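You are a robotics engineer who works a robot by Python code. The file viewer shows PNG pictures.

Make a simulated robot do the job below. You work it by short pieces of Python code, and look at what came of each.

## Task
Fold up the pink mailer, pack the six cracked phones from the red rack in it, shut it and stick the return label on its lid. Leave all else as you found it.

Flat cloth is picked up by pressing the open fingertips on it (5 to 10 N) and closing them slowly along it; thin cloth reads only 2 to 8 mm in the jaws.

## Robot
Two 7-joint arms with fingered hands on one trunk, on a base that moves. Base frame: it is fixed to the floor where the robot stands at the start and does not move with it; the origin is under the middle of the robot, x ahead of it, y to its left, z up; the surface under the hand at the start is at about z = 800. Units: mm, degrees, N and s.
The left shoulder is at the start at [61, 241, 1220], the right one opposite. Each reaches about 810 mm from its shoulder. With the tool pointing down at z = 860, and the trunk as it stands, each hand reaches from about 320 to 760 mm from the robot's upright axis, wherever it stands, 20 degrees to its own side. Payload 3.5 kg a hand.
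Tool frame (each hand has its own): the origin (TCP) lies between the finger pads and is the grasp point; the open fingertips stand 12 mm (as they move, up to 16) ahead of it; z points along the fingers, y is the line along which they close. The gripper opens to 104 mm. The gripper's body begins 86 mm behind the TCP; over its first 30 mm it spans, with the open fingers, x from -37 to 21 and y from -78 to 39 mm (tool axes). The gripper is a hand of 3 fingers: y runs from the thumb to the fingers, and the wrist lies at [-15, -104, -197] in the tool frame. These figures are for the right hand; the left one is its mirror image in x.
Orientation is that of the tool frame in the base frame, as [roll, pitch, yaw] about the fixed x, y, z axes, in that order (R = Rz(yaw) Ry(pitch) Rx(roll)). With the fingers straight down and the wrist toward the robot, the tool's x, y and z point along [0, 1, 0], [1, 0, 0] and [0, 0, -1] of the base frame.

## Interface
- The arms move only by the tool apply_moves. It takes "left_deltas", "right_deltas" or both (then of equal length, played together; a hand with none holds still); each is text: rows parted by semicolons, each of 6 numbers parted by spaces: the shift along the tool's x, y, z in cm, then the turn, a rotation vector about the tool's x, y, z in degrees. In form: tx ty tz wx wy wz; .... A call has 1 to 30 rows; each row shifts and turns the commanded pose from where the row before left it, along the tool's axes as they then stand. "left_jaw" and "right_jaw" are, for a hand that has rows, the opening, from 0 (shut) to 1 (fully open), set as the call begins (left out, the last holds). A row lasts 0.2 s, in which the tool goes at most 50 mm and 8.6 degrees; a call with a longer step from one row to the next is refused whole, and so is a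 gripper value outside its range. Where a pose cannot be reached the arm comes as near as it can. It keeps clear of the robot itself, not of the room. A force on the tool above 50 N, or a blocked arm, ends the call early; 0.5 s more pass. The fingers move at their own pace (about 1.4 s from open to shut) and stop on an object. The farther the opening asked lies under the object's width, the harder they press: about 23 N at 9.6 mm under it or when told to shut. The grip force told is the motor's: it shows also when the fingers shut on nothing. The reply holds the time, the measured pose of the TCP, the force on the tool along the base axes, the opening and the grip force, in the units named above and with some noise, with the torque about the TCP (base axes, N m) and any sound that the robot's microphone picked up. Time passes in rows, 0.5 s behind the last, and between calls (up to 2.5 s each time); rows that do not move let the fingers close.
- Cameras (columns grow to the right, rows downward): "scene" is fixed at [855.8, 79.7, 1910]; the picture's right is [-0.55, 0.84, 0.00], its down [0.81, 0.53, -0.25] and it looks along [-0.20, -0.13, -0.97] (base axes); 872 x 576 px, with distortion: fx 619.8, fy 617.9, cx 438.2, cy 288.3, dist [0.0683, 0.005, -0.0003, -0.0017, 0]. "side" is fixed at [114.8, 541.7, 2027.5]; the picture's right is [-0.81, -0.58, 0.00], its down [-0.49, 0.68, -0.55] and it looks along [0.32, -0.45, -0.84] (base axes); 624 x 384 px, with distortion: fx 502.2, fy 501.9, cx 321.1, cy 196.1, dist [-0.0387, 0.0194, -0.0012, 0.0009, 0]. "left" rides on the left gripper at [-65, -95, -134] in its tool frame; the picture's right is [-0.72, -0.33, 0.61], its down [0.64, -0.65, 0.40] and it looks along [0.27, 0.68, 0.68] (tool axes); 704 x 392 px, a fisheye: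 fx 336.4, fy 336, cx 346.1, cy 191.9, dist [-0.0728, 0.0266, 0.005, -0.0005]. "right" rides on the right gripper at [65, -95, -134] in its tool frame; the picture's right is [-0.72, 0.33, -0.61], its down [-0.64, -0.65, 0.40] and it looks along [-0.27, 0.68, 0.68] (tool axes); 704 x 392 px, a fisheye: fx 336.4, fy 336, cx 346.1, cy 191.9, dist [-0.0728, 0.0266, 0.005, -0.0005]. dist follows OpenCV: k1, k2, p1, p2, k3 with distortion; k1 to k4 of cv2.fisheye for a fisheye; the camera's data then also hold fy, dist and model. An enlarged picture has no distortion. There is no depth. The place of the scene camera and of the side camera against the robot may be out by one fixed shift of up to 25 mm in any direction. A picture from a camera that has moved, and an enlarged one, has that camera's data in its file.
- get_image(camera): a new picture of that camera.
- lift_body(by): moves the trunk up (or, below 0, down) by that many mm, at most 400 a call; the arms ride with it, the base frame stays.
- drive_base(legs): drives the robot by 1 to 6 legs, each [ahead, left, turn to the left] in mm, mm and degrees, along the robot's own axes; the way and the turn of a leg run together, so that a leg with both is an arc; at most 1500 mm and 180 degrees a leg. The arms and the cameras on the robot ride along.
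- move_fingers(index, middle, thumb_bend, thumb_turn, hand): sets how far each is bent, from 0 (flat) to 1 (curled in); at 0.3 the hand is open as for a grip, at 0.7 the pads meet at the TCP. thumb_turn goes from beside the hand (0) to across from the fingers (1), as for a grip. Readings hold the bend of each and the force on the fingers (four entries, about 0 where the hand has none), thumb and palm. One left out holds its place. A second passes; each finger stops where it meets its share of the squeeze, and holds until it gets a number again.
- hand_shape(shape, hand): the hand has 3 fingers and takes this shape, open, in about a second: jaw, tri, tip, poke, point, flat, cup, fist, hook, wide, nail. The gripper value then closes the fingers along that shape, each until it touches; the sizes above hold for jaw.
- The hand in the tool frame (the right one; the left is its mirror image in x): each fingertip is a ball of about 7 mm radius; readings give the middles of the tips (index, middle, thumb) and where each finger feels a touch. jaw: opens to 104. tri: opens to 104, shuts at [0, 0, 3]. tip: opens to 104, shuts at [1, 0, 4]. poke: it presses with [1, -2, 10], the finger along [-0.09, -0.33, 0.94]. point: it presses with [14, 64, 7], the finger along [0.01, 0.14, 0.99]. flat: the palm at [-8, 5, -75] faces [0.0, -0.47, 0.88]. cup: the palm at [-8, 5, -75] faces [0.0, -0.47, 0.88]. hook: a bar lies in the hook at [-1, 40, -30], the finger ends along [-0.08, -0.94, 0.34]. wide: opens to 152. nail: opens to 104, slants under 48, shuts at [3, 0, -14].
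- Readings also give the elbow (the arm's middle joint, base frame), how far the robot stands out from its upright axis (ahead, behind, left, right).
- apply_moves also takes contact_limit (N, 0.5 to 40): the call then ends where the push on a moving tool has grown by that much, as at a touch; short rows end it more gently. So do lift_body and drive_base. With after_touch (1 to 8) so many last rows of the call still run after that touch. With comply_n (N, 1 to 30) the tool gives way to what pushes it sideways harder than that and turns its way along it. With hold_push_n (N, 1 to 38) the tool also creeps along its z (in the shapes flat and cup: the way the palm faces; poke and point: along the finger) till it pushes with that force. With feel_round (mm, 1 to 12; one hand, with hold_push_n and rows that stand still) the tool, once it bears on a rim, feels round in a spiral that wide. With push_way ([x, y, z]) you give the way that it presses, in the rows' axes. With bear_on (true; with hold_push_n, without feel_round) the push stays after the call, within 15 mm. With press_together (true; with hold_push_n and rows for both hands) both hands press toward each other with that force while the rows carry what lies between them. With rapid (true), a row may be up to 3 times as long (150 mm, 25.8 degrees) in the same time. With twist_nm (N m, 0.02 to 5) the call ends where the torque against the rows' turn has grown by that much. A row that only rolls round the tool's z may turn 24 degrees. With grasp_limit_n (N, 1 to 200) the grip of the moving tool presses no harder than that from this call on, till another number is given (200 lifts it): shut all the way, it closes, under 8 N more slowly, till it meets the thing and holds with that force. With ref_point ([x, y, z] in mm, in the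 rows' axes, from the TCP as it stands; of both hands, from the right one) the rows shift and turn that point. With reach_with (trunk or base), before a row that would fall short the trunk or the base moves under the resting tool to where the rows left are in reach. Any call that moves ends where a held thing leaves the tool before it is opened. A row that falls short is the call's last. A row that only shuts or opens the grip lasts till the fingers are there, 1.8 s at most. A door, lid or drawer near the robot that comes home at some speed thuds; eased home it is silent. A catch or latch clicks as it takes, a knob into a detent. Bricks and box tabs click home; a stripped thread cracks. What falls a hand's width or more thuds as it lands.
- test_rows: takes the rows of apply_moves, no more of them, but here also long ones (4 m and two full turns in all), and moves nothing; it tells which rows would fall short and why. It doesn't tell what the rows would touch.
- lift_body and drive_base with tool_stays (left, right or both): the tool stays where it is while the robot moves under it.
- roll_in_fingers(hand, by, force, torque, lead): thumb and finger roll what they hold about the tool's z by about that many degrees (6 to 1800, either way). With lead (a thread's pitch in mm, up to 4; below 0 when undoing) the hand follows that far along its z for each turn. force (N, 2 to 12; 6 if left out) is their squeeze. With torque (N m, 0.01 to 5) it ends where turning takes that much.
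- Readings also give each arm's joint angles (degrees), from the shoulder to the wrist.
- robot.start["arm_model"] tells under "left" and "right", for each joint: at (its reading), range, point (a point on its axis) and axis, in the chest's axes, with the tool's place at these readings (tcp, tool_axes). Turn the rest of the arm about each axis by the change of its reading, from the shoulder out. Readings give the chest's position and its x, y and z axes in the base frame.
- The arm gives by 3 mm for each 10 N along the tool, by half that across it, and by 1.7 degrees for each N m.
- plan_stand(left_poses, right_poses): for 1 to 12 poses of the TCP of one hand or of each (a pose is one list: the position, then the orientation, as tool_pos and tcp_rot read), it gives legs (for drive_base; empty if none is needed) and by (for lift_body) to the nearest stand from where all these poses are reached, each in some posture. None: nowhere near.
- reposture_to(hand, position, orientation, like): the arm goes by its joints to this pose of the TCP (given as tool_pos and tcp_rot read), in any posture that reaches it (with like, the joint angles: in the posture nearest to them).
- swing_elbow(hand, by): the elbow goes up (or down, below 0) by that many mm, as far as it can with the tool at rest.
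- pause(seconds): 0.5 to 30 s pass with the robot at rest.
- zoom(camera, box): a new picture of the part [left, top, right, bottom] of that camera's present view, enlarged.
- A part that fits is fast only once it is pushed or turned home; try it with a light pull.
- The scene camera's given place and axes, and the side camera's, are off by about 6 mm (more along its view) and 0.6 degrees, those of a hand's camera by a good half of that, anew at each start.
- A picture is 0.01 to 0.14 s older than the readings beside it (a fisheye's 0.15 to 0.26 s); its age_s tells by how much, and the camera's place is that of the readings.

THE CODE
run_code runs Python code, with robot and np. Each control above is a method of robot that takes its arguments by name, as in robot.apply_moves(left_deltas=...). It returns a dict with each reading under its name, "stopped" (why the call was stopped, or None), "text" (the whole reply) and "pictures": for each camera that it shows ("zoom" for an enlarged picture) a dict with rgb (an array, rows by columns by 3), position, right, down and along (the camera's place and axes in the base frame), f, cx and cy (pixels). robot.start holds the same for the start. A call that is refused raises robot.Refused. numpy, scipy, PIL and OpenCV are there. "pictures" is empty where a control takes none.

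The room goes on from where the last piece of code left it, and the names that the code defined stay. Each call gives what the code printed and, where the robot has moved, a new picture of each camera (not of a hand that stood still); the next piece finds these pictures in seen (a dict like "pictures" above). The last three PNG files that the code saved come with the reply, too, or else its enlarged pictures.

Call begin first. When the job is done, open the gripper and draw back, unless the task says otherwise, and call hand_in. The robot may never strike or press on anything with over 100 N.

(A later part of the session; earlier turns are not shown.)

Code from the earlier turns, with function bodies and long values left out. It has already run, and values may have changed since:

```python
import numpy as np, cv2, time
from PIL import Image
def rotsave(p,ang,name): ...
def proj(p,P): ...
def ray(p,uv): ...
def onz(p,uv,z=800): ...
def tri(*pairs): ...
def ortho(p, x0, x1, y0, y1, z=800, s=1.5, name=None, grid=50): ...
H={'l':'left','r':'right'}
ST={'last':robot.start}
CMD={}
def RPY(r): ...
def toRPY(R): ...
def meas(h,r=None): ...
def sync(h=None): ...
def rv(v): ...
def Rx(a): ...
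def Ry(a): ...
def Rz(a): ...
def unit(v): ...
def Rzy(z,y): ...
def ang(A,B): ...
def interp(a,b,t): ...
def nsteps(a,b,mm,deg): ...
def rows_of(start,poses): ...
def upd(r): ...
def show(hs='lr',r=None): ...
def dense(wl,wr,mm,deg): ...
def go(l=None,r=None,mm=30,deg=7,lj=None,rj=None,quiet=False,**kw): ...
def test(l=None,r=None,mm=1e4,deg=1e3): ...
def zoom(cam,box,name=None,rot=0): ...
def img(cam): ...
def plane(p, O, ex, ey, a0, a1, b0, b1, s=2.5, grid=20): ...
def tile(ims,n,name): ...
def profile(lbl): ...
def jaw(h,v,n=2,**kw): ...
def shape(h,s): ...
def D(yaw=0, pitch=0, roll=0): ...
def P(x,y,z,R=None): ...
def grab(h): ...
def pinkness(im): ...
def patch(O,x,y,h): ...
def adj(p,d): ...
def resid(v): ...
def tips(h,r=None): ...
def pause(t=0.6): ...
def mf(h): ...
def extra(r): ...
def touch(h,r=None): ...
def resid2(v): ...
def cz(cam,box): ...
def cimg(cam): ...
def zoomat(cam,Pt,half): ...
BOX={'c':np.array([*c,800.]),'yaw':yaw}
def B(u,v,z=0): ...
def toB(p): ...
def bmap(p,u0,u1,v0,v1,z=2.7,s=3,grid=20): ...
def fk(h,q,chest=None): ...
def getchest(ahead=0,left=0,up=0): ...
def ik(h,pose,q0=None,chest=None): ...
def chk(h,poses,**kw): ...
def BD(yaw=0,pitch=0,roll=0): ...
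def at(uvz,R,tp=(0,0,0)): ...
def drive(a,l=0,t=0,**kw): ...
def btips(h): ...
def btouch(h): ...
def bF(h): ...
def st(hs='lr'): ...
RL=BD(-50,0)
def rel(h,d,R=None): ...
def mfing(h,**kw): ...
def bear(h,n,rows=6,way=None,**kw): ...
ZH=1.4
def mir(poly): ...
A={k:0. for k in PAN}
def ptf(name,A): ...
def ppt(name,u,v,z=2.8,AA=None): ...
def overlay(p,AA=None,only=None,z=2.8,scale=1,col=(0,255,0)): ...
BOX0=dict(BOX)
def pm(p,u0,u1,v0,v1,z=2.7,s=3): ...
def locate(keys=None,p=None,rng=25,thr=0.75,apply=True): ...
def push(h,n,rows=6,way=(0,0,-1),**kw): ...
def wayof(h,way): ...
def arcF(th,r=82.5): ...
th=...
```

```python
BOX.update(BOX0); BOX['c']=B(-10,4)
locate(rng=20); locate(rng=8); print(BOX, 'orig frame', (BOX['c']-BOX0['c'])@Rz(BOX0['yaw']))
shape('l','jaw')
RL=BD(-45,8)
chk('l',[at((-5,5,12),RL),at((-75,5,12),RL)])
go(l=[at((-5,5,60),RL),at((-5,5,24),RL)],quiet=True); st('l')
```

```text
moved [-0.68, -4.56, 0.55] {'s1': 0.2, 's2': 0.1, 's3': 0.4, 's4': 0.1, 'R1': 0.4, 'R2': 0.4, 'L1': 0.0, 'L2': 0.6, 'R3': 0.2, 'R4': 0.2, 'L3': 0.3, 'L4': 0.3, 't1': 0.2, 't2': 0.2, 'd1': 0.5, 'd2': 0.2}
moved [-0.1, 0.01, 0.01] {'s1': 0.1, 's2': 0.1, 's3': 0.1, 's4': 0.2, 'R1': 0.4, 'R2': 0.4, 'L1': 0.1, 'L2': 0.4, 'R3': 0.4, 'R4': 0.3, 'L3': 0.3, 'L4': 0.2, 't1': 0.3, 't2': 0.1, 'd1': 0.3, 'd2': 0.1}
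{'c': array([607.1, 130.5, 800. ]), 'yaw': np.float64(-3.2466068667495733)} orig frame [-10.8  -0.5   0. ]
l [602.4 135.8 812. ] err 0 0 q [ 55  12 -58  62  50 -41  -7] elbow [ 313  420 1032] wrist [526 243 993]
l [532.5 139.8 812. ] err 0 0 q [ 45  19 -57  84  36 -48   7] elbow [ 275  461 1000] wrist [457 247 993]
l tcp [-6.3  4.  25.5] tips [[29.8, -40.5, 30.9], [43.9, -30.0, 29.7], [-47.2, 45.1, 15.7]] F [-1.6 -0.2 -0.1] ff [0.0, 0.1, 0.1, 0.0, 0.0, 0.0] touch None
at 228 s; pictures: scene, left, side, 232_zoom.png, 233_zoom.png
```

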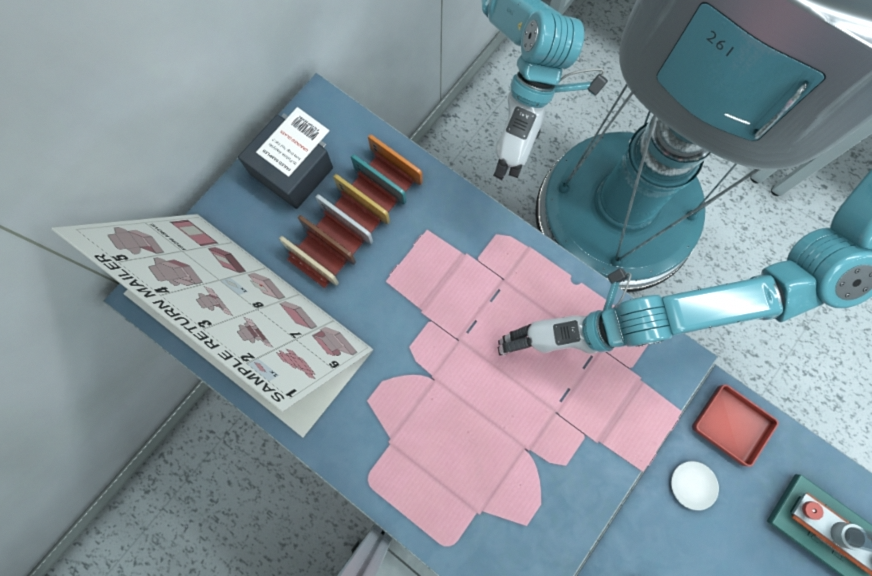

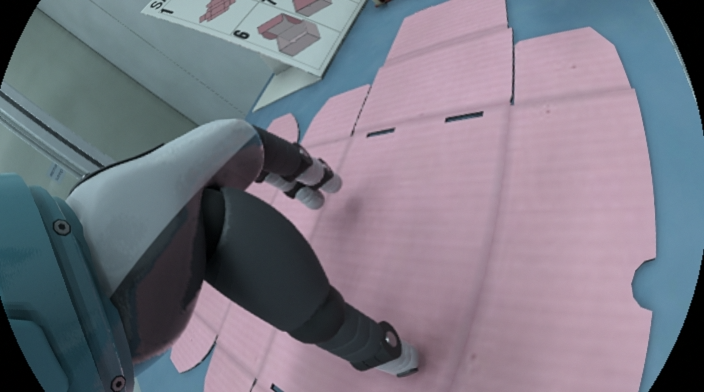

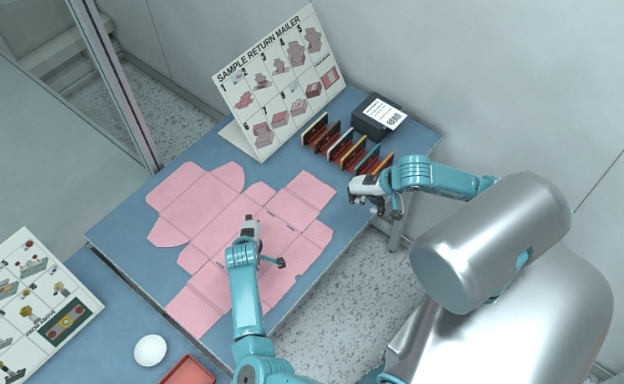

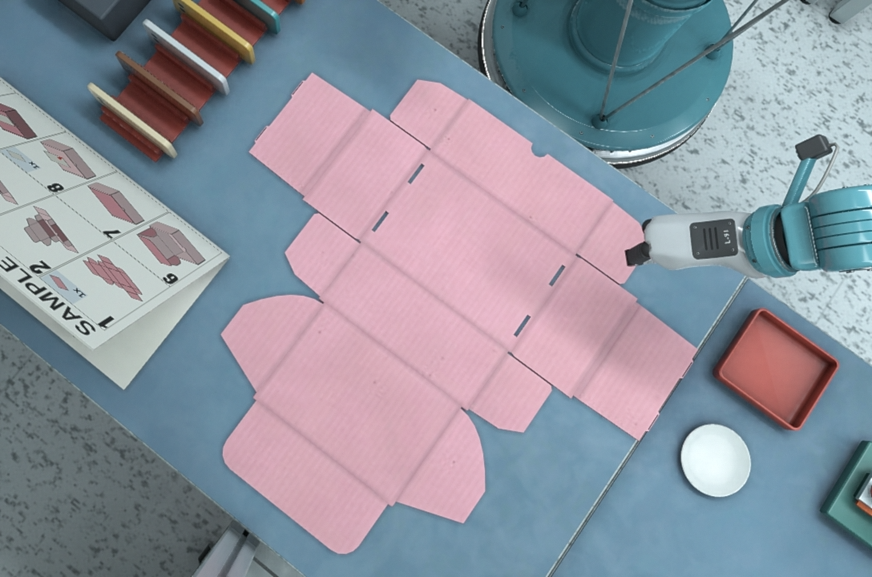

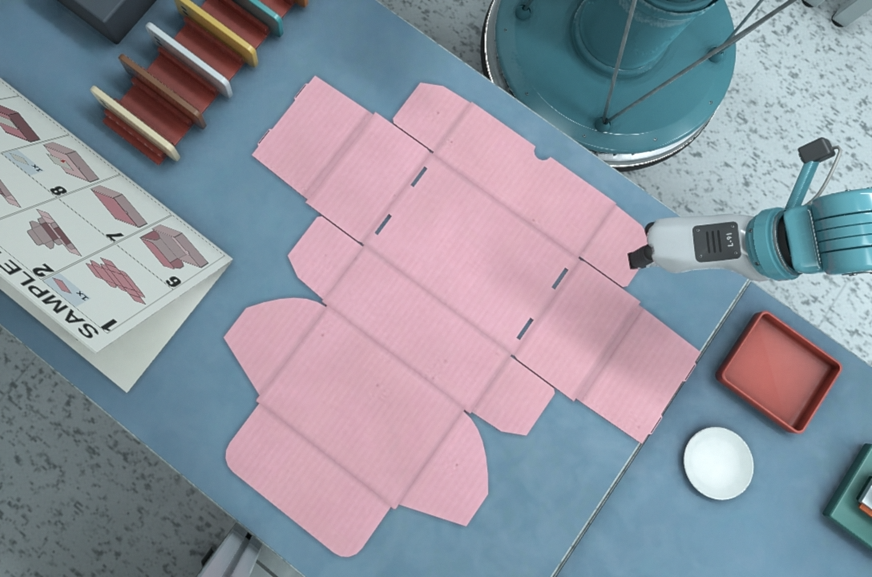

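```python
RL=BD(-45,1)
go(l=at((-5,5,15),RL),mm=4,quiet=True); push('l',6); st('l')
go(l=rel('l',(-34,0,0)),mm=5,hold_push_n=6,push_way=wayof('l',(0,0,-1)),quiet=True); st('l')
go(l=rel('l',(-36,0,0),Rz(-0.5)@CMD['l'][1]),mm=5,hold_push_n=6,push_way=wayof('l',(0,0,-1)),quiet=True); st('l')
BOX['c']=B(-66,0); locate(rng=15)
```

```text
l tcp [-3.7  4.2 12.9] tips [[32.8, -40.2, 12.1], [46.7, -29.5, 10.7], [-46.6, 46.1, 9.8]] F [-0.3  1.2  3.7] ff [0.0, 4.2, 0.1, 0.0, 1.4, 0.0] touch [None, array([ 44.6, -33.7,   4. ]), array([-46.4,  46.6,   3.9])]
l tcp [-36.8   4.   13.6] tips [[-0.5, -40.6, 12.3], [12.2, -29.1, 11.4], [-76.5, 42.6, 11.9]] F [3.1 0.7 6.5] ff [0.0, 2.1, 0.0, 0.0, 4.3, 0.1] touch [None, array([ 12.8, -33.4,   3.3]), array([-83.6,  43.7,   3.8])]
l tcp [-72.8   4.7  12.7] tips [[-36.5, -39.9, 11.3], [-23.5, -28.6, 10.8], [-111.2, 42.4, 10.5]] F [2.4 0.2 6.2] ff [0.0, 1.0, 0.0, 0.0, 4.9, 0.0] touch [None, array([-23.5, -33.1,   2.8]), array([-118.4,   43.8,    2.9])]
moved [-5.44, -2.3, 2.53] {'s1': 0.1, 's3': 8.4, 't2': 30.0, 'd2': 22.1}
at 237 s; pictures: scene, left, side, 241_zoom.png
```

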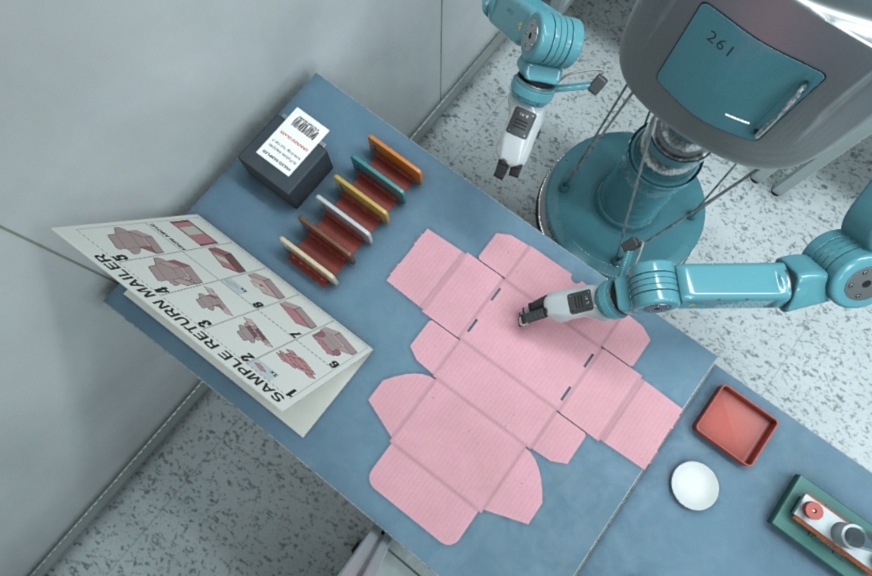

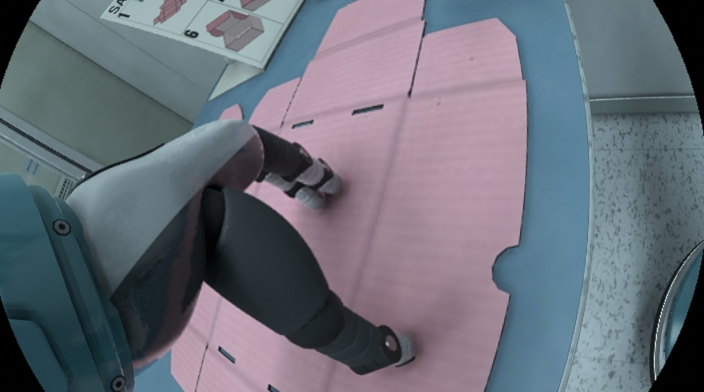

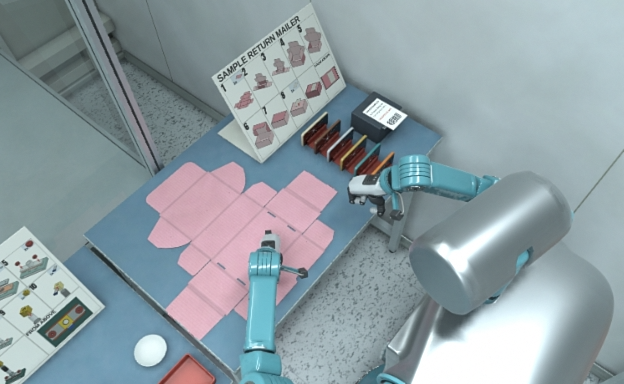

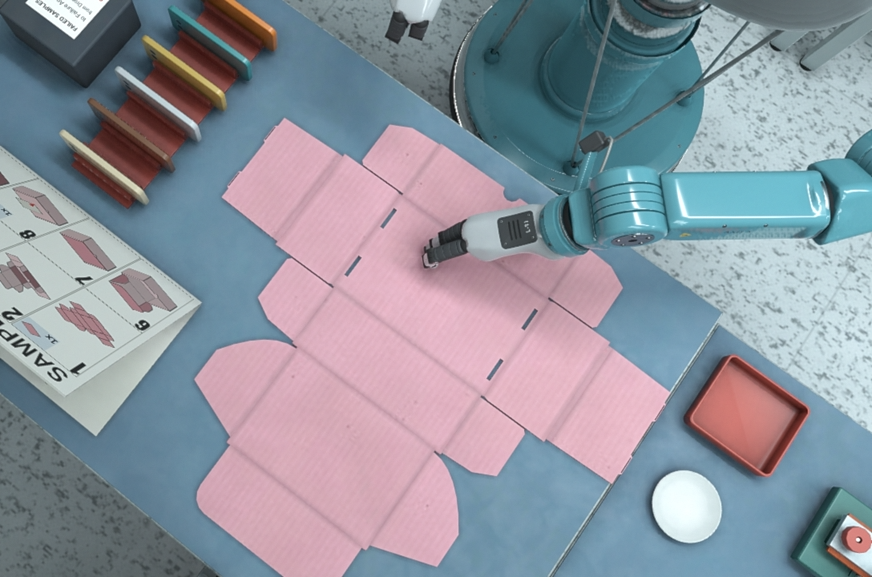

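```python
go(l=rel('l',(0,0,50)),quiet=True)
BOX.update(BOX0); BOX['c']=B(-15,0); locate(rng=15)
shape('l','flat'); pause(1); print(ST['last']['left_fingertips'],ST['last']['left_bend'])
ML=np.array(ST['last']['left_fingertips'][1])
RL=BD(-35,15)
chk('l',[at((20,0,10),RL,ML),at((-50,0,10),RL,ML)])
go(l=[at((20,0,60),RL,ML),at((20,0,15),RL,ML)],quiet=True); push('l',5,rows=8); st('l')
go(l=rel('l',(-25,0,0)),mm=4,hold_push_n=5,push_way=wayof('l',(0,0,-1)),quiet=True); st('l')
locate(rng=30,apply=False)
```

```text
moved [1.07, -0.94, 0.72] {'s1': 0.2, 's2': 0.2, 's3': 0.4, 's4': 0.3, 'R1': 0.6, 'R2': 0.4, 'L1': 0.2, 'L2': 0.8, 'R3': 0.2, 'R4': 0.2, 'L3': 0.4, 'L4': 0.4, 't1': 0.1, 't2': 0.3, 'd1': 0.4, 'd2': 0.3}
[[-11.6, 96.8, -23.7], [9.6, 104.7, -19.1], [-39.9, 57.2, -47.5]] [0.0, 0.0, 0.7, 0.0]
l [542.2 181.1 764.5] err 0 0 q [ 33  21 -51  83  22 -35  14] elbow [230 475 970] wrist [432 287 928]
l [472.3 184.8 764.5] err 0 0 q [ 21  24 -48  98  12 -40  20] elbow [175 497 951] wrist [362 290 928]
l tcp [-65.9  47.8 -41.3] tips [[-2.0, -10.3, 8.1], [20.3, 0.8, 8.1], [-54.8, -7.5, 19.0]] F [-0.3  0.4  2.5] ff [0.5, 3.9, 0.0, 0.1, 0.0, 0.0] touch [array([ -0.8, -10.8,   2.7]), array([20.1,  1.1,  2.6]), None]
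l tcp [-90.6  47.2 -39.3] tips [[-27.4, -12.3, 9.5], [-4.4, 0.6, 9.3], [-79.6, -8.0, 21.0]] F [ 2.6 -0.2  5.9] ff [0.6, 4.8, 0.0, 0.0, 0.0, 0.0] touch [array([-27.6, -11.4,   3.7]), array([-4.5,  1.1,  3.8]), None]
moved [-13.5, 0.25, 0.01] {'s1': 0.2, 's2': 0.2, 's3': 0.2, 's4': 0.2, 'R1': 0.3, 'R2': 0.6, 'L1': 0.2, 'L2': 0.8, 'R3': 0.3, 'R4': 0.3, 'L3': 0.2, 'L4': 0.5, 't1': 42.3, 't2': 33.4, 'd1': 0.4, 'd2': 0.3}
at 248 s; pictures: scene, left, side, 244_zoom.png, 250_zoom.png
```

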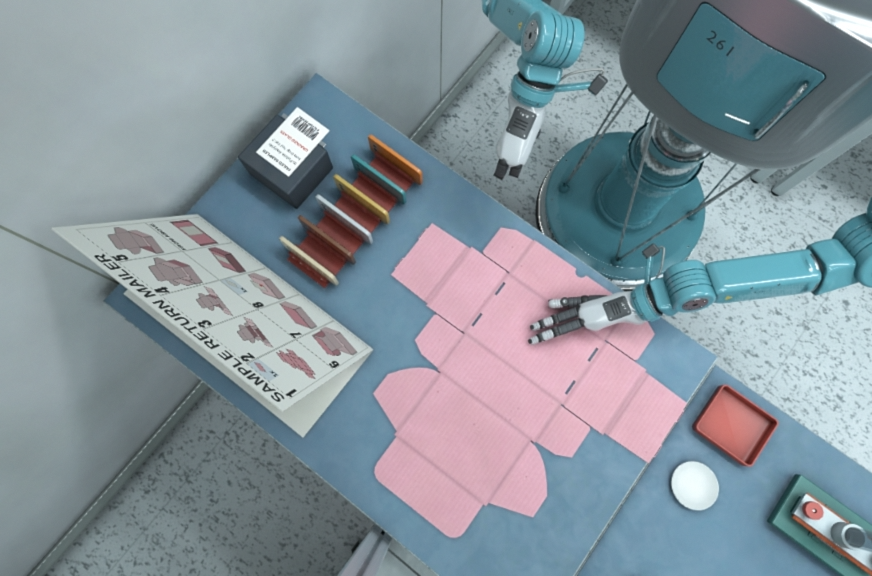

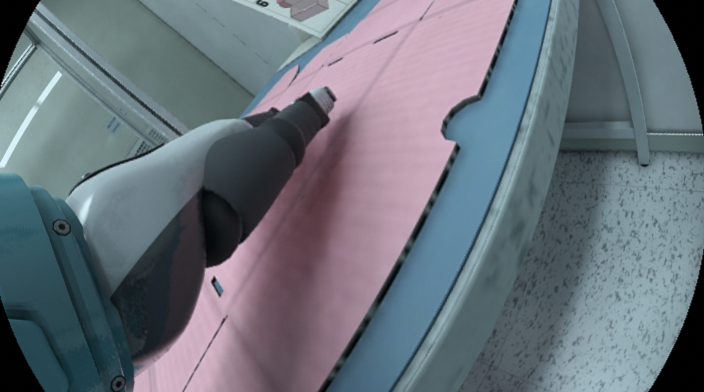

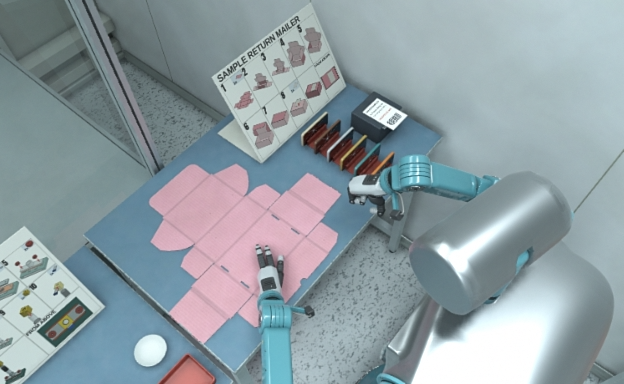

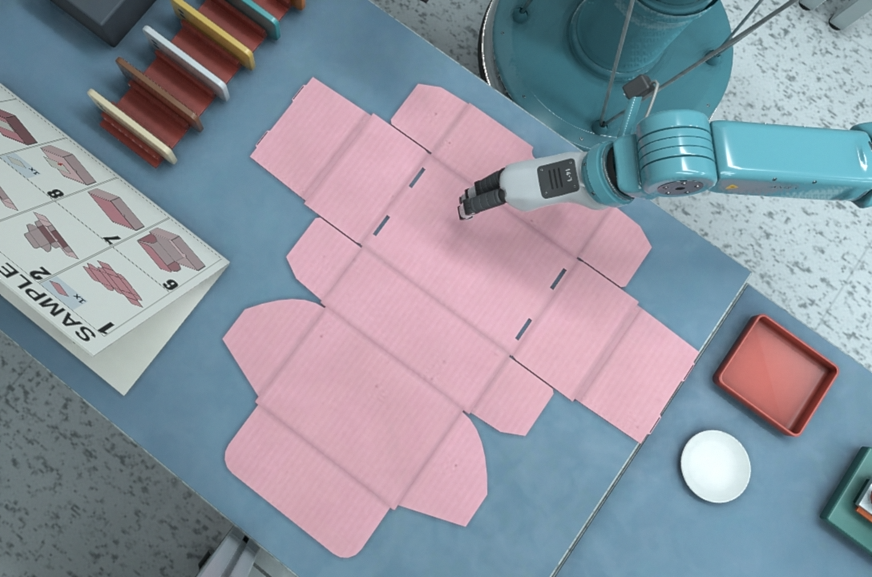

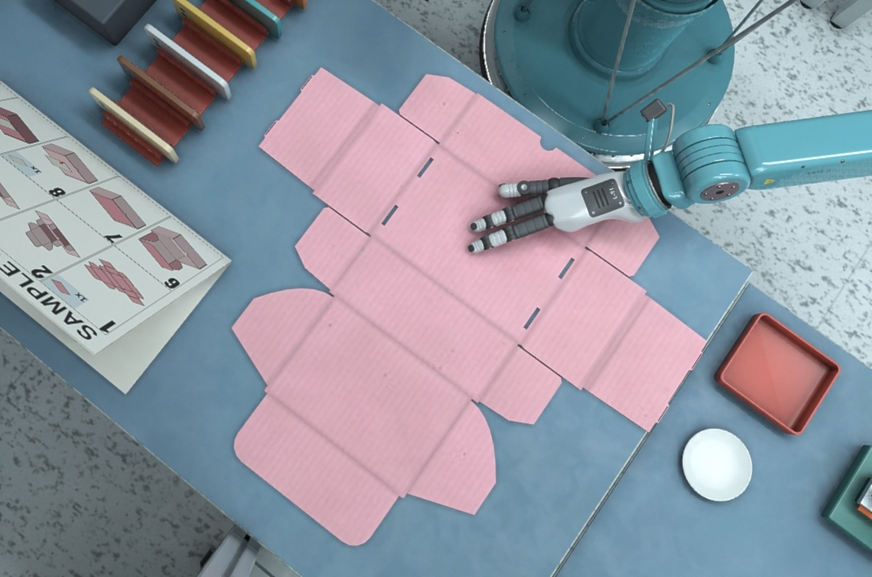

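```python
def nopic(): Image.new('RGB',(8,8)).save('n.png')
def inT(): return np.round((BOX['c']-BOX0['c'])@Rz(BOX0['yaw']),1),round(BOX['yaw']-BOX0['yaw'],2)
KS=['s1','s2','s3','s4','R1','R2','L1','L2','R3','R4','L3','L4','d1','d2']
BOX['c']=B(-13.5,0)
for k in range(6):
    need=inT()[0][0]+78
    if need<4: break
    if btips('l')[1][0]<-30:
        go(l=[rel('l',(0,0,12)),at((35,0,20),RL,ML),at((35,0,11),RL,ML)],mm=15,quiet=True); push('l',9,rows=6)
    d=min(25,need)
    go(l=rel('l',(-d,0,0)),mm=4,hold_push_n=9,push_way=wayof('l',(0,0,-1)),quiet=True); print(bF('l'))
    BOX['c']=B(-d/2,0); locate(KS,rng=16); print(inT())
nopic()
```

```text
[ 1.8 -0.3  7.5]
moved [2.96, -0.17, 0.06] {'s1': 0.2, 's2': 0.2, 's3': 0.1, 's4': 0.3, 'R1': 0.2, 'R2': 0.6, 'L1': 0.1, 'L2': 0.6, 'R3': 0.3, 'R4': 0.5, 'L3': 0.3, 'L4': 0.4, 'd1': 0.3, 'd2': 0.2}
(array([-37. ,  -1.4,   0. ]), np.float64(0.78))
[ 3.7 -0.6  9.1]
moved [3.24, 0.54, -0.06] {'s1': 0.2, 's2': 0.3, 's3': 0.3, 's4': 0.2, 'R1': 0.2, 'R2': 0.7, 'L1': 0.2, 'L2': 0.8, 'R3': 0.3, 'R4': 0.5, 'L3': 0.3, 'L4': 0.5, 'd1': 0.4, 'd2': 0.3}
(array([-46.2,  -1. ,   0. ]), np.float64(0.71))
[2.7 0.2 8.4]
moved [1.5, 0.08, 0.03] {'s1': 0.3, 's2': 0.2, 's3': 0.1, 's4': 0.1, 'R1': 0.5, 'R2': 0.7, 'L1': 0.2, 'L2': 0.7, 'R3': 0.4, 'R4': 0.5, 'L3': 0.4, 'L4': 0.5, 'd1': 0.4, 'd2': 0.2}
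(array([-57.2,  -1. ,   0. ]), np.float64(0.75))
[ 3.8  0.5 10.5]
locate failed ['R1'] [[-12.7 -14.7]]
(array([-67.6,  -1.2,   0. ]), np.float64(0.75))
[ 3.3 -0.1  9. ]
locate failed [] 
(array([-72.8,  -1.2,   0. ]), np.float64(0.75))
[4.1 0.4 8.7]
locate failed ['R1'] [[-14.  -15.7]]
(array([-75.4,  -1.3,   0. ]), np.float64(0.75))
at 261 s; pictures: scene, left, side, n.png
```

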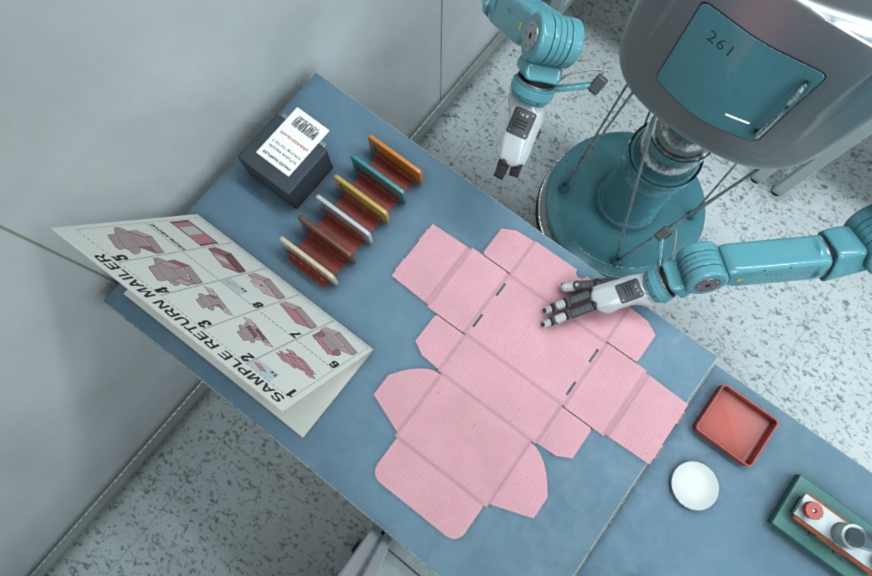

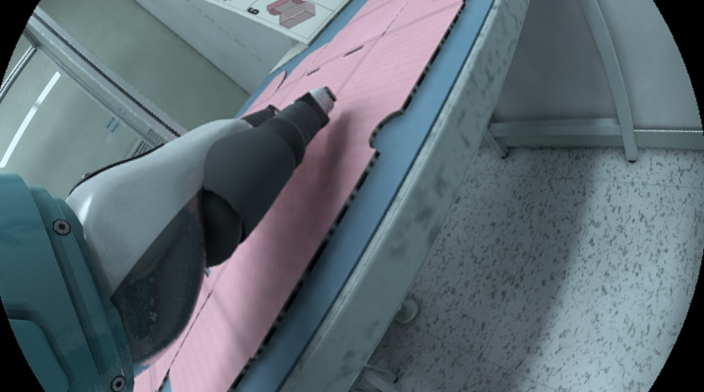

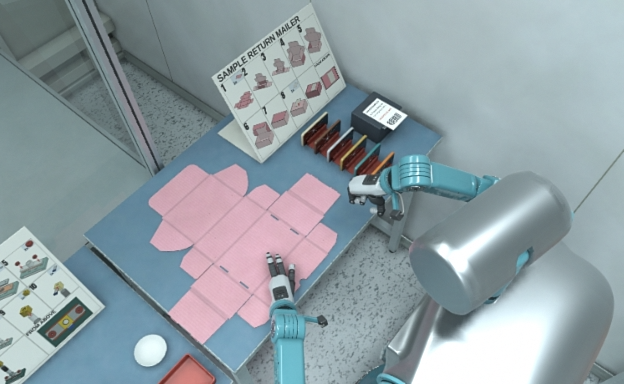

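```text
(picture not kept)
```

```python
go(l=rel('l',(0,0,90)),quiet=True)
BOX.update(BOX0); BOX['c']=B(-28,0); locate(rng=15); print(inT())
shape('l','poke'); shape('r','poke'); pause(1)
PL=np.array(ST['last']['left_fingertips'][0]); PR=np.array(ST['last']['right_fingertips'][0]); print(PL,PR)
RL=BD(-5,5); RR=BD(5,5)
chk('l',at((82,235,9),RL,PL)); chk('r',at((82,-235,9),RR,PR))
go(l=[at((0,200,120),RL,PL),at((82,235,60),RL,PL),at((82,235,14),RL,PL)],r=[at((0,-200,150),RR,PR),at((82,-235,60),RR,PR),at((82,-235,14),RR,PR)],quiet=True); st()
nopic()
```

```text
moved [-0.5, 1.55, 0.57] {'s1': 0.2, 's2': 0.2, 's3': 0.2, 's4': 0.2, 'R1': 0.2, 'R2': 0.4, 'L1': 0.6, 'L2': 0.4, 'R3': 0.4, 'R4': 0.4, 'L3': 0.1, 'L4': 0.3, 't1': 0.3, 't2': 0.3, 'd1': 0.4, 'd2': 0.2}
(array([-28.5,   1.5,   0. ]), np.float64(0.57))
[-2.2  0.7  3. ] [ 2.8 -0.4  3. ]
l [684.  366.1 811.9] err 0 0 q [ 51  21 -38  57  28 -47  17] elbow [ 300  479 1031] wrist [566 398 999]
r [ 658.3 -108.2  812. ] err 0 0 q [ 51  16 -31  54  24 -48  11] elbow [ 261 -161 1027] wrist [ 538 -127  999]
l tcp [ 80.2 237.5  11.3] tips [[80.4, 234.5, 7.9], [74.1, 246.6, 58.1], [74.1, 230.9, 52.2]] F [ 0.7 -0.7  2.2] ff [2.8, 0.0, 0.0, 0.0, 0.1, 0.0] touch [array([ 83.1, 232.5,   0.3]), None, None]
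r tcp [  81.1 -237.9   18.9] tips [[80.8, -235.1, 15.9], [73.5, -247.5, 65.3], [74.7, -232.3, 59.6]] F [0.8 0.2 0.3] ff [0.0, 0.0, 0.1, 0.0, 0.1, 0.1] touch None
at 269 s; pictures: scene, right, left, side, n.png
```

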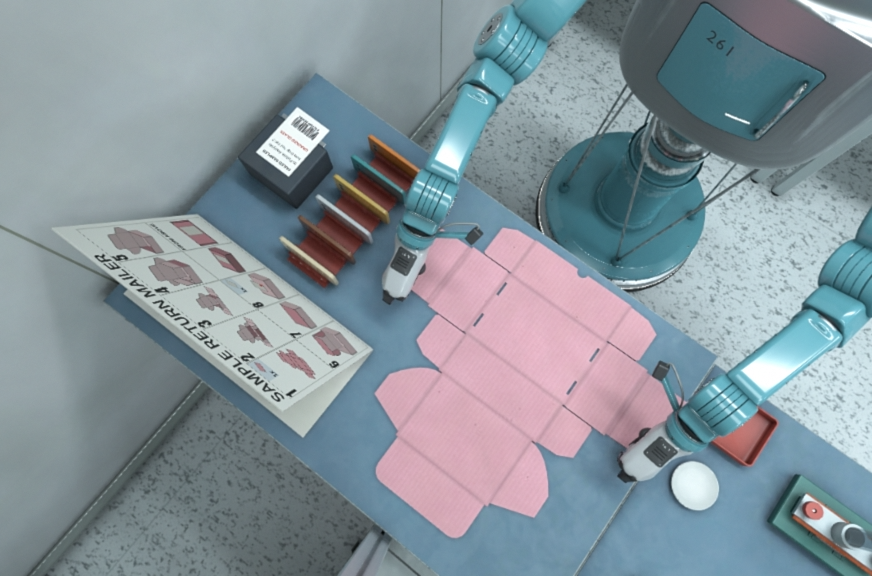

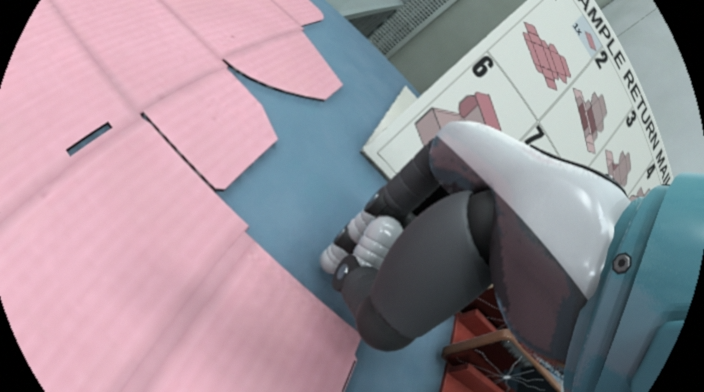

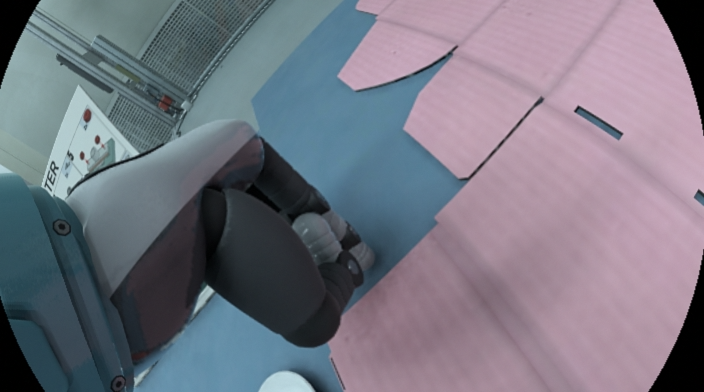

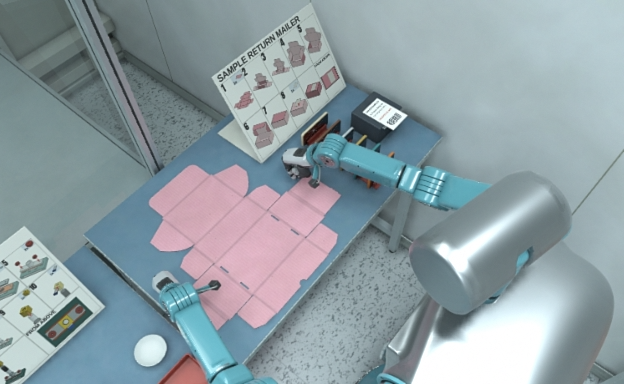

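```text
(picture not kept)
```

```python
_go=go
def unloaded(h): return np.linalg.norm(mf(h))<1.5 and sum(ST['last'][H[h]+'_finger forces'])<0.9
def autosync(hs='lr'):
    for h in hs:
        p,R=meas(h)
        if unloaded(h) and (np.linalg.norm(p-CMD[h][0])>2.3 or ang(R,CMD[h][1])>1.0): sync(h)
def go(l=None,r=None,**kw):
    res=_go(l=l,r=r,**kw)
    autosync()
    return res
go(l=rel('l',(0,0,8)),quiet=True); sync()
go(l=at((82,235,8.5),RL,PL),r=at((82,-235,8.5),RR,PR),mm=3,quiet=True); st()
go(l=rel('l',(-58,0,0)),r=rel('r',(-64,0,0)),mm=5,quiet=True); st()
go(l=rel('l',(5,0,30)),r=rel('r',(5,0,30)),quiet=True)
BOX['c']=B(-50,0); locate(rng=15); print(inT()); nopic()
```

```text
l tcp [ 81.  238.5  11.7] tips [[80.9, 236.8, 8.7], [73.9, 248.4, 58.2], [74.1, 232.6, 52.6]] F [0.2 1.2 0.2] ff [0.0, 0.0, 0.0, 0.0, 0.0, 0.0] touch None
r tcp [  82.9 -237.    10.7] tips [[82.5, -234.2, 7.7], [75.2, -246.6, 57.1], [76.5, -231.4, 51.4]] F [-0.1  0.4  0. ] ff [0.1, 0.0, 0.0, 0.0, 0.1, 0.0] touch None
l tcp [ 23.  237.8  11.7] tips [[21.4, 235.6, 10.1], [15.8, 247.6, 58.2], [14.3, 232.4, 52.2]] F [0.7 1.  0.3] ff [0.9, 0.0, 0.0, 0.0, 0.0, 0.0] touch [array([ 22.5, 236.6,   3.3]), None, None]
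r tcp [  19.1 -236.8   11.6] tips [[18.0, -234.8, 9.8], [11.4, -246.4, 58.0], [12.7, -231.2, 52.3]] F [ 0.3 -0.9  1.7] ff [1.4, 0.0, 0.1, 0.0, 0.0, 0.0] touch [array([  15.7, -233.7,    3.1]), None, None]
moved [4.54, 2.17, -1.24] {'s1': 0.3, 's2': 0.6, 's3': 0.1, 's4': 0.0, 'R1': 17.0, 'L2': 9.1, 'R3': 0.1, 'R4': 0.4, 'L3': 0.4, 'L4': 22.3, 't1': 0.4, 't2': 0.2, 'd1': 0.4, 'd2': 0.1}
(array([-74. ,   3.3,   0. ]), np.float64(-0.67))
at 276 s; pictures: scene, right, left, side, n.png
```

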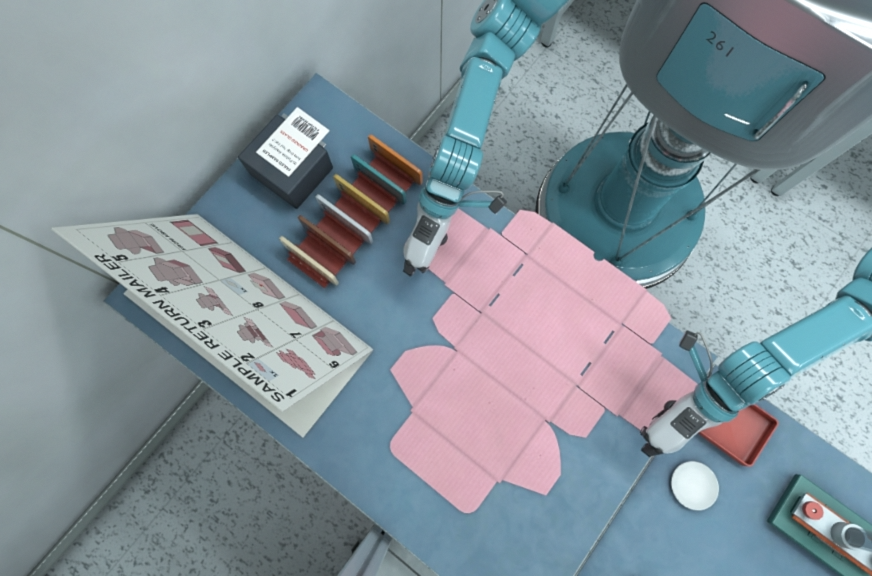

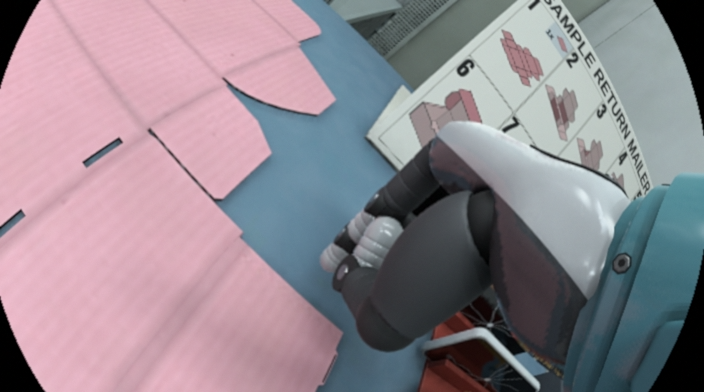

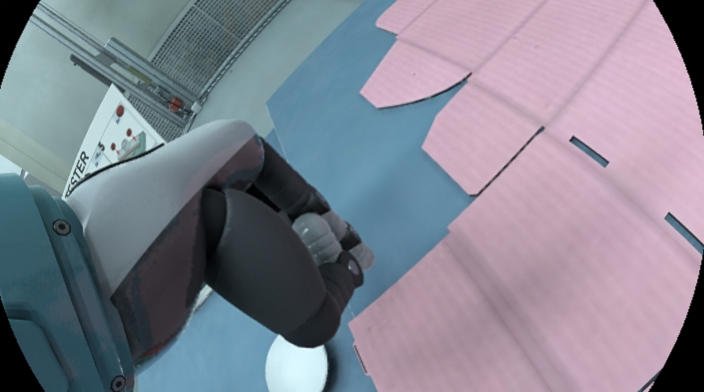

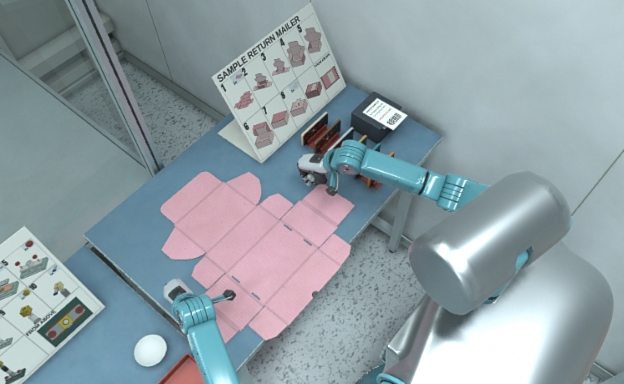

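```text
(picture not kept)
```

```python
RL=BD(-65,0)
go(l=[at((60,200,100),BD(-30),PL),at((32,25,60),RL,PL)],r=at((-60,-160,160),BD(0,10),PR),quiet=True)
shape('r','nail'); jaw('r',0.45); mfing('r',index=0.15,middle=0.15); pause(1.5); print(ST['last']['right_fingertips'],ST['last']['right_bend'])
TH=np.array(ST['last']['right_fingertips'][2])
def hold(h,uv,R,tp,n=15,z0=14):
    go(**{h:at((uv[0],uv[1],z0+10),R,tp)},quiet=True); sync(h); go(**{h:at((uv[0],uv[1],z0-2),R,tp)},mm=4,quiet=True); bear(h,n,rows=7,way=(0,0,-1))
hold('l',(32,25),RL,PL); st('l')
def wallF(th,r=70,off=9,v=-45):
    t=np.radians(th); return (-69.3-r*np.cos(t)-off*np.sin(t),v,ZH+r*np.sin(t)-off*np.cos(t))
chk('r',[at((-172,-45,-12),BD(0,18),TH),at(wallF(130),BD(0,0),TH)])
go(r=[at((-175,-45,60),BD(5,18),TH),at((-175,-45,-12),BD(5,18),TH)]); st('r')
```

```text
Traceback (most recent call last):
  File "code34", line 9, in go
    res=_go(l=l,r=r,**kw)
  File "code5", line 52, in go
    D=dense(l,r,mm,deg); hs=[h for h in 'lr' if D[h]]; n=len(D[hs[0]])
  File "code5", line 44, in dense
    k=max(nsteps(cur[h],W[h][i],mm,deg) for h in 'lr' if W[h])
  File "code5", line 44, in <genexpr>
    k=max(nsteps(cur[h],W[h][i],mm,deg) for h in 'lr' if W[h])
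                        ~~~~^^^
IndexError: list index out of range
at 276 s; pictures: none, as the robot has not moved
```

```python
def go(l=None,r=None,**kw):
    if isinstance(l,tuple): l=[l]
    if isinstance(r,tuple): r=[r]
    if l and r:
        n=max(len(l),len(r)); l=l+[l[-1]]*(n-len(l)); r=r+[r[-1]]*(n-len(r))
    res=_go(l=l,r=r,**kw)
    autosync()
    return res
RL=BD(-65,0)
go(l=[at((60,200,100),BD(-30),PL),at((32,25,60),RL,PL)],r=at((-60,-160,160),BD(0,10),PR),quiet=True)
shape('r','nail'); jaw('r',0.45); mfing('r',index=0.15,middle=0.15); pause(1.5); print(ST['last']['right_fingertips'],ST['last']['right_bend'])
TH=np.array(ST['last']['right_fingertips'][2])
def hold(h,uv,R,tp,n=15,z0=14):
    go(**{h:at((uv[0],uv[1],z0+10),R,tp)},quiet=True); sync(h); go(**{h:at((uv[0],uv[1],z0-2),R,tp)},mm=4,quiet=True); bear(h,n,rows=7,way=(0,0,-1))
hold('l',(32,25),RL,PL); st('l')
def wallF(th,r=70,off=9,v=-45):
    t=np.radians(th); return (-69.3-r*np.cos(t)-off*np.sin(t),v,ZH+r*np.sin(t)-off*np.cos(t))
chk('r',[at((-172,-45,-12),BD(0,18),TH),at(wallF(130),BD(0,0),TH)])
go(r=[at((-175,-45,60),BD(5,18),TH),at((-175,-45,-12),BD(5,18),TH)]); st('r')
```

```text
[[8.0, 67.2, -2.6], [-10.5, 59.1, -3.0], [1.3, -31.0, -14.9]] [0.27, 0.31, 0.39, 1.0]
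[] None
l tcp [35.8 25.1 12.8] tips [[32.6, 25.1, 10.5], [42.3, 33.5, 59.7], [28.8, 27.4, 53.9]] F [-0.1 -0.3 13. ] ff [16.6, 0.0, 0.1, 0.0, 0.1, 0.0] touch [array([31.9, 21.7,  2.4]), None, None]
r [403.1 103.1 783.4] err 0 0 q [ 13  14 -60 108 -36 -73  66] elbow [  89 -133  926] wrist [242 101 939]
r [540.4  92.4 845.9] err 0 0 q [ 40   3 -44  87   0 -82  44] elbow [226 -89 979] wrist [ 435   85 1043]
r p [402.  104.6 785.1] rpy [162.1   0.   90.3] F [ 0.1  0.2 -0.2] w 95.8 gf 0.0 dcmd [ 1.6 -1.7  1.7] 0.2 ff [0.1, 0.0, 0.0, 0.1, 0.1, 0.1] q [ 13  16 -59 110 -34 -69  62]
r tcp [-139.2  -44.9  -14.9] tips [[-68.3, -30.0, 17.0], [-60.8, -49.9, 13.4], [-173.2, -46.5, -10.2]] F [ 0.1  0.2 -0.2] ff [0.1, 0.0, 0.0, 0.1, 0.1, 0.1] touch None
at 292 s; pictures: scene, right, left, side
```

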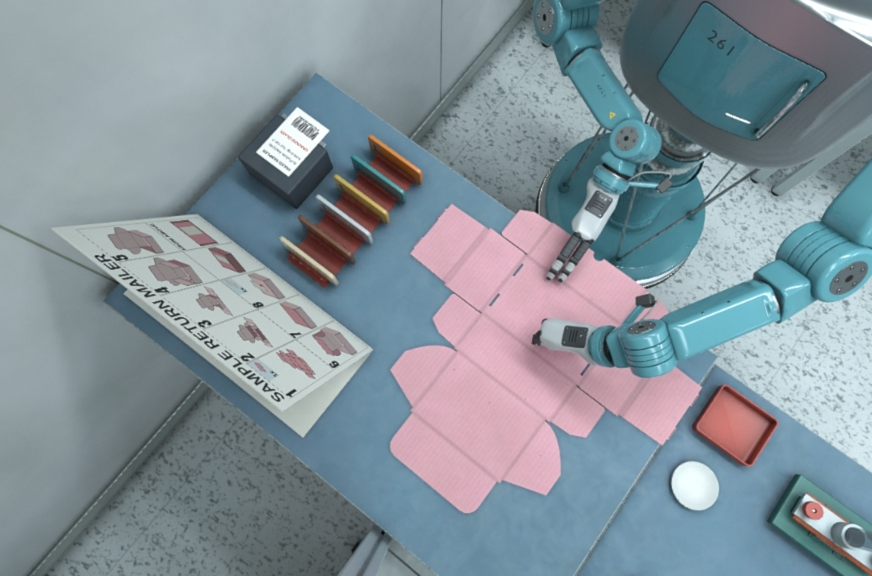

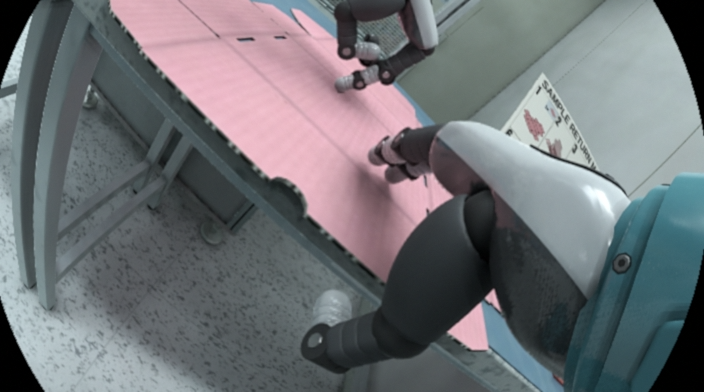

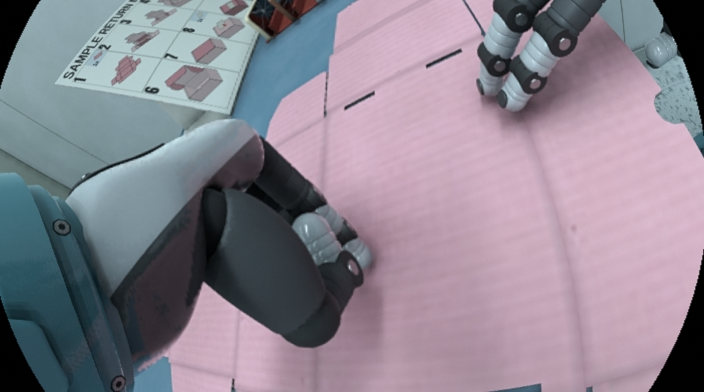

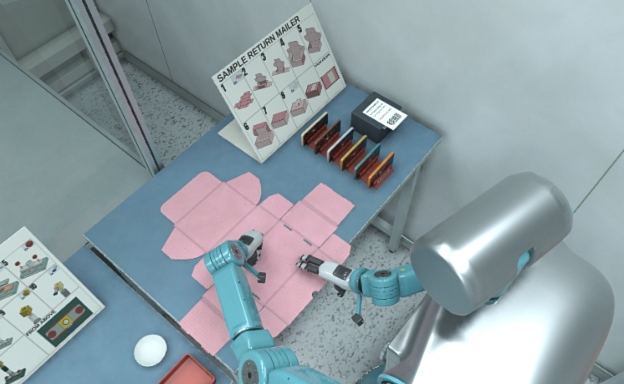

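```python
TH=np.array(ST['last']['right_fingertips'][2])
go(r=at((-141,-45,-10),BD(5,18),TH),mm=8,quiet=True)
def pit(th): return max(0,18-th*0.25)
for th in [5,10,20,30,45,60,75,90]:
    go(r=[at(wallF(th,72),BD(5,pit(th)),TH)]*3,mm=6,quiet=True); F=bF('r'); t=np.radians(th)
    print(th,btips('r')[2],F,'tan %.2f'%(F@[np.sin(t),0,np.cos(t)]),ST['last']['right_finger forces'],bF('l'))
p1=zoomat('scene',B(-40,0,40),110); A['F']=90; overlay(p1,only=['base','F','eFL','eFR']).save('a.png')
for th in [80,70,60,50,40]:
    go(r=[at(wallF(th,72),BD(5,pit(th)),TH)]*3,mm=6,quiet=True); F=bF('r'); t=np.radians(th)
    print(th,btips('r')[2],F,'tan %.2f'%(F@[np.sin(t),0,np.cos(t)]),ST['last']['right_finger forces'],bF('l'))
    if sum(ST['last']['right_finger forces'])<0.25 and th<75: break
```

```text
5 [-141.1  -44.    -2.9] [-0.   0.3 -1.5] tan -1.49 [0.1, 0.1, 0.0, 0.0, 1.5, 0.1] [ 1.  -3.8 14.2]
10 [-141.3  -43.5    4.1] [-0.6  0.4 -2.2] tan -2.27 [0.0, 0.0, 0.1, 0.0, 2.1, 0.1] [ 2.8 -2.9 12.9]
20 [-140.2  -43.1   15.5] [-0.3  1.  -3.3] tan -3.20 [0.1, 0.0, 0.0, 0.1, 3.5, 0.0] [ 1.3 -1.9 15.5]
30 [-136.2  -43.8   27.7] [-1.3  0.4 -3.8] tan -3.94 [0.1, 0.0, 0.0, 0.0, 4.1, 0.0] [ 0.9 -1.2 16.4]
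45 [-127.1  -44.3   44.8] [-2.2  0.3 -3.3] tan -3.89 [0.0, 0.0, 0.0, 0.0, 3.9, 0.0] [ 1.3 -1.6 15. ]
60 [-113.6  -44.8   57.6] [-2.   0.2 -2.9] tan -3.18 [0.0, 0.0, 0.0, 0.1, 3.4, 0.1] [ 1.3 -2.2 14.6]
75 [-96.9 -44.7  66.3] [-2.6  0.1 -2.9] tan -3.26 [0.0, 0.1, 0.0, 0.1, 3.2, 0.0] [ 1.3 -1.5 14.7]
90 [-77.  -44.7  73.7] [-3.  -0.1 -1.7] tan -3.00 [0.0, 0.1, 0.1, 0.1, 2.8, 0.0] [ 1.5 -1.4 14. ]
80 [-91.6 -44.5  70. ] [-1.4 -0.4 -0.7] tan -1.50 [0.1, 0.1, 0.0, 0.0, 1.6, 0.0] [ 2.7 -2.1 15.5]
70 [-103.2  -44.1   66.3] [-0.6 -0.1 -0.1] tan -0.60 [0.0, 0.1, 0.0, 0.1, 0.9, 0.0] [ 1.  -1.4 15.9]
60 [-113.5  -44.2   59.5] [-0.5 -0.2 -0.2] tan -0.53 [0.0, 0.2, 0.0, 0.1, 0.2, 0.0] [ 1.6 -1.2 14.7]
50 [-122.8  -44.7   49.3] [ 0.3 -0.1  0.6] tan 0.62 [0.1, 0.0, 0.0, 0.0, 0.1, 0.0] [ 1.8 -2.2 14.2]
at 308 s; pictures: scene, right, left, side, a.png
```

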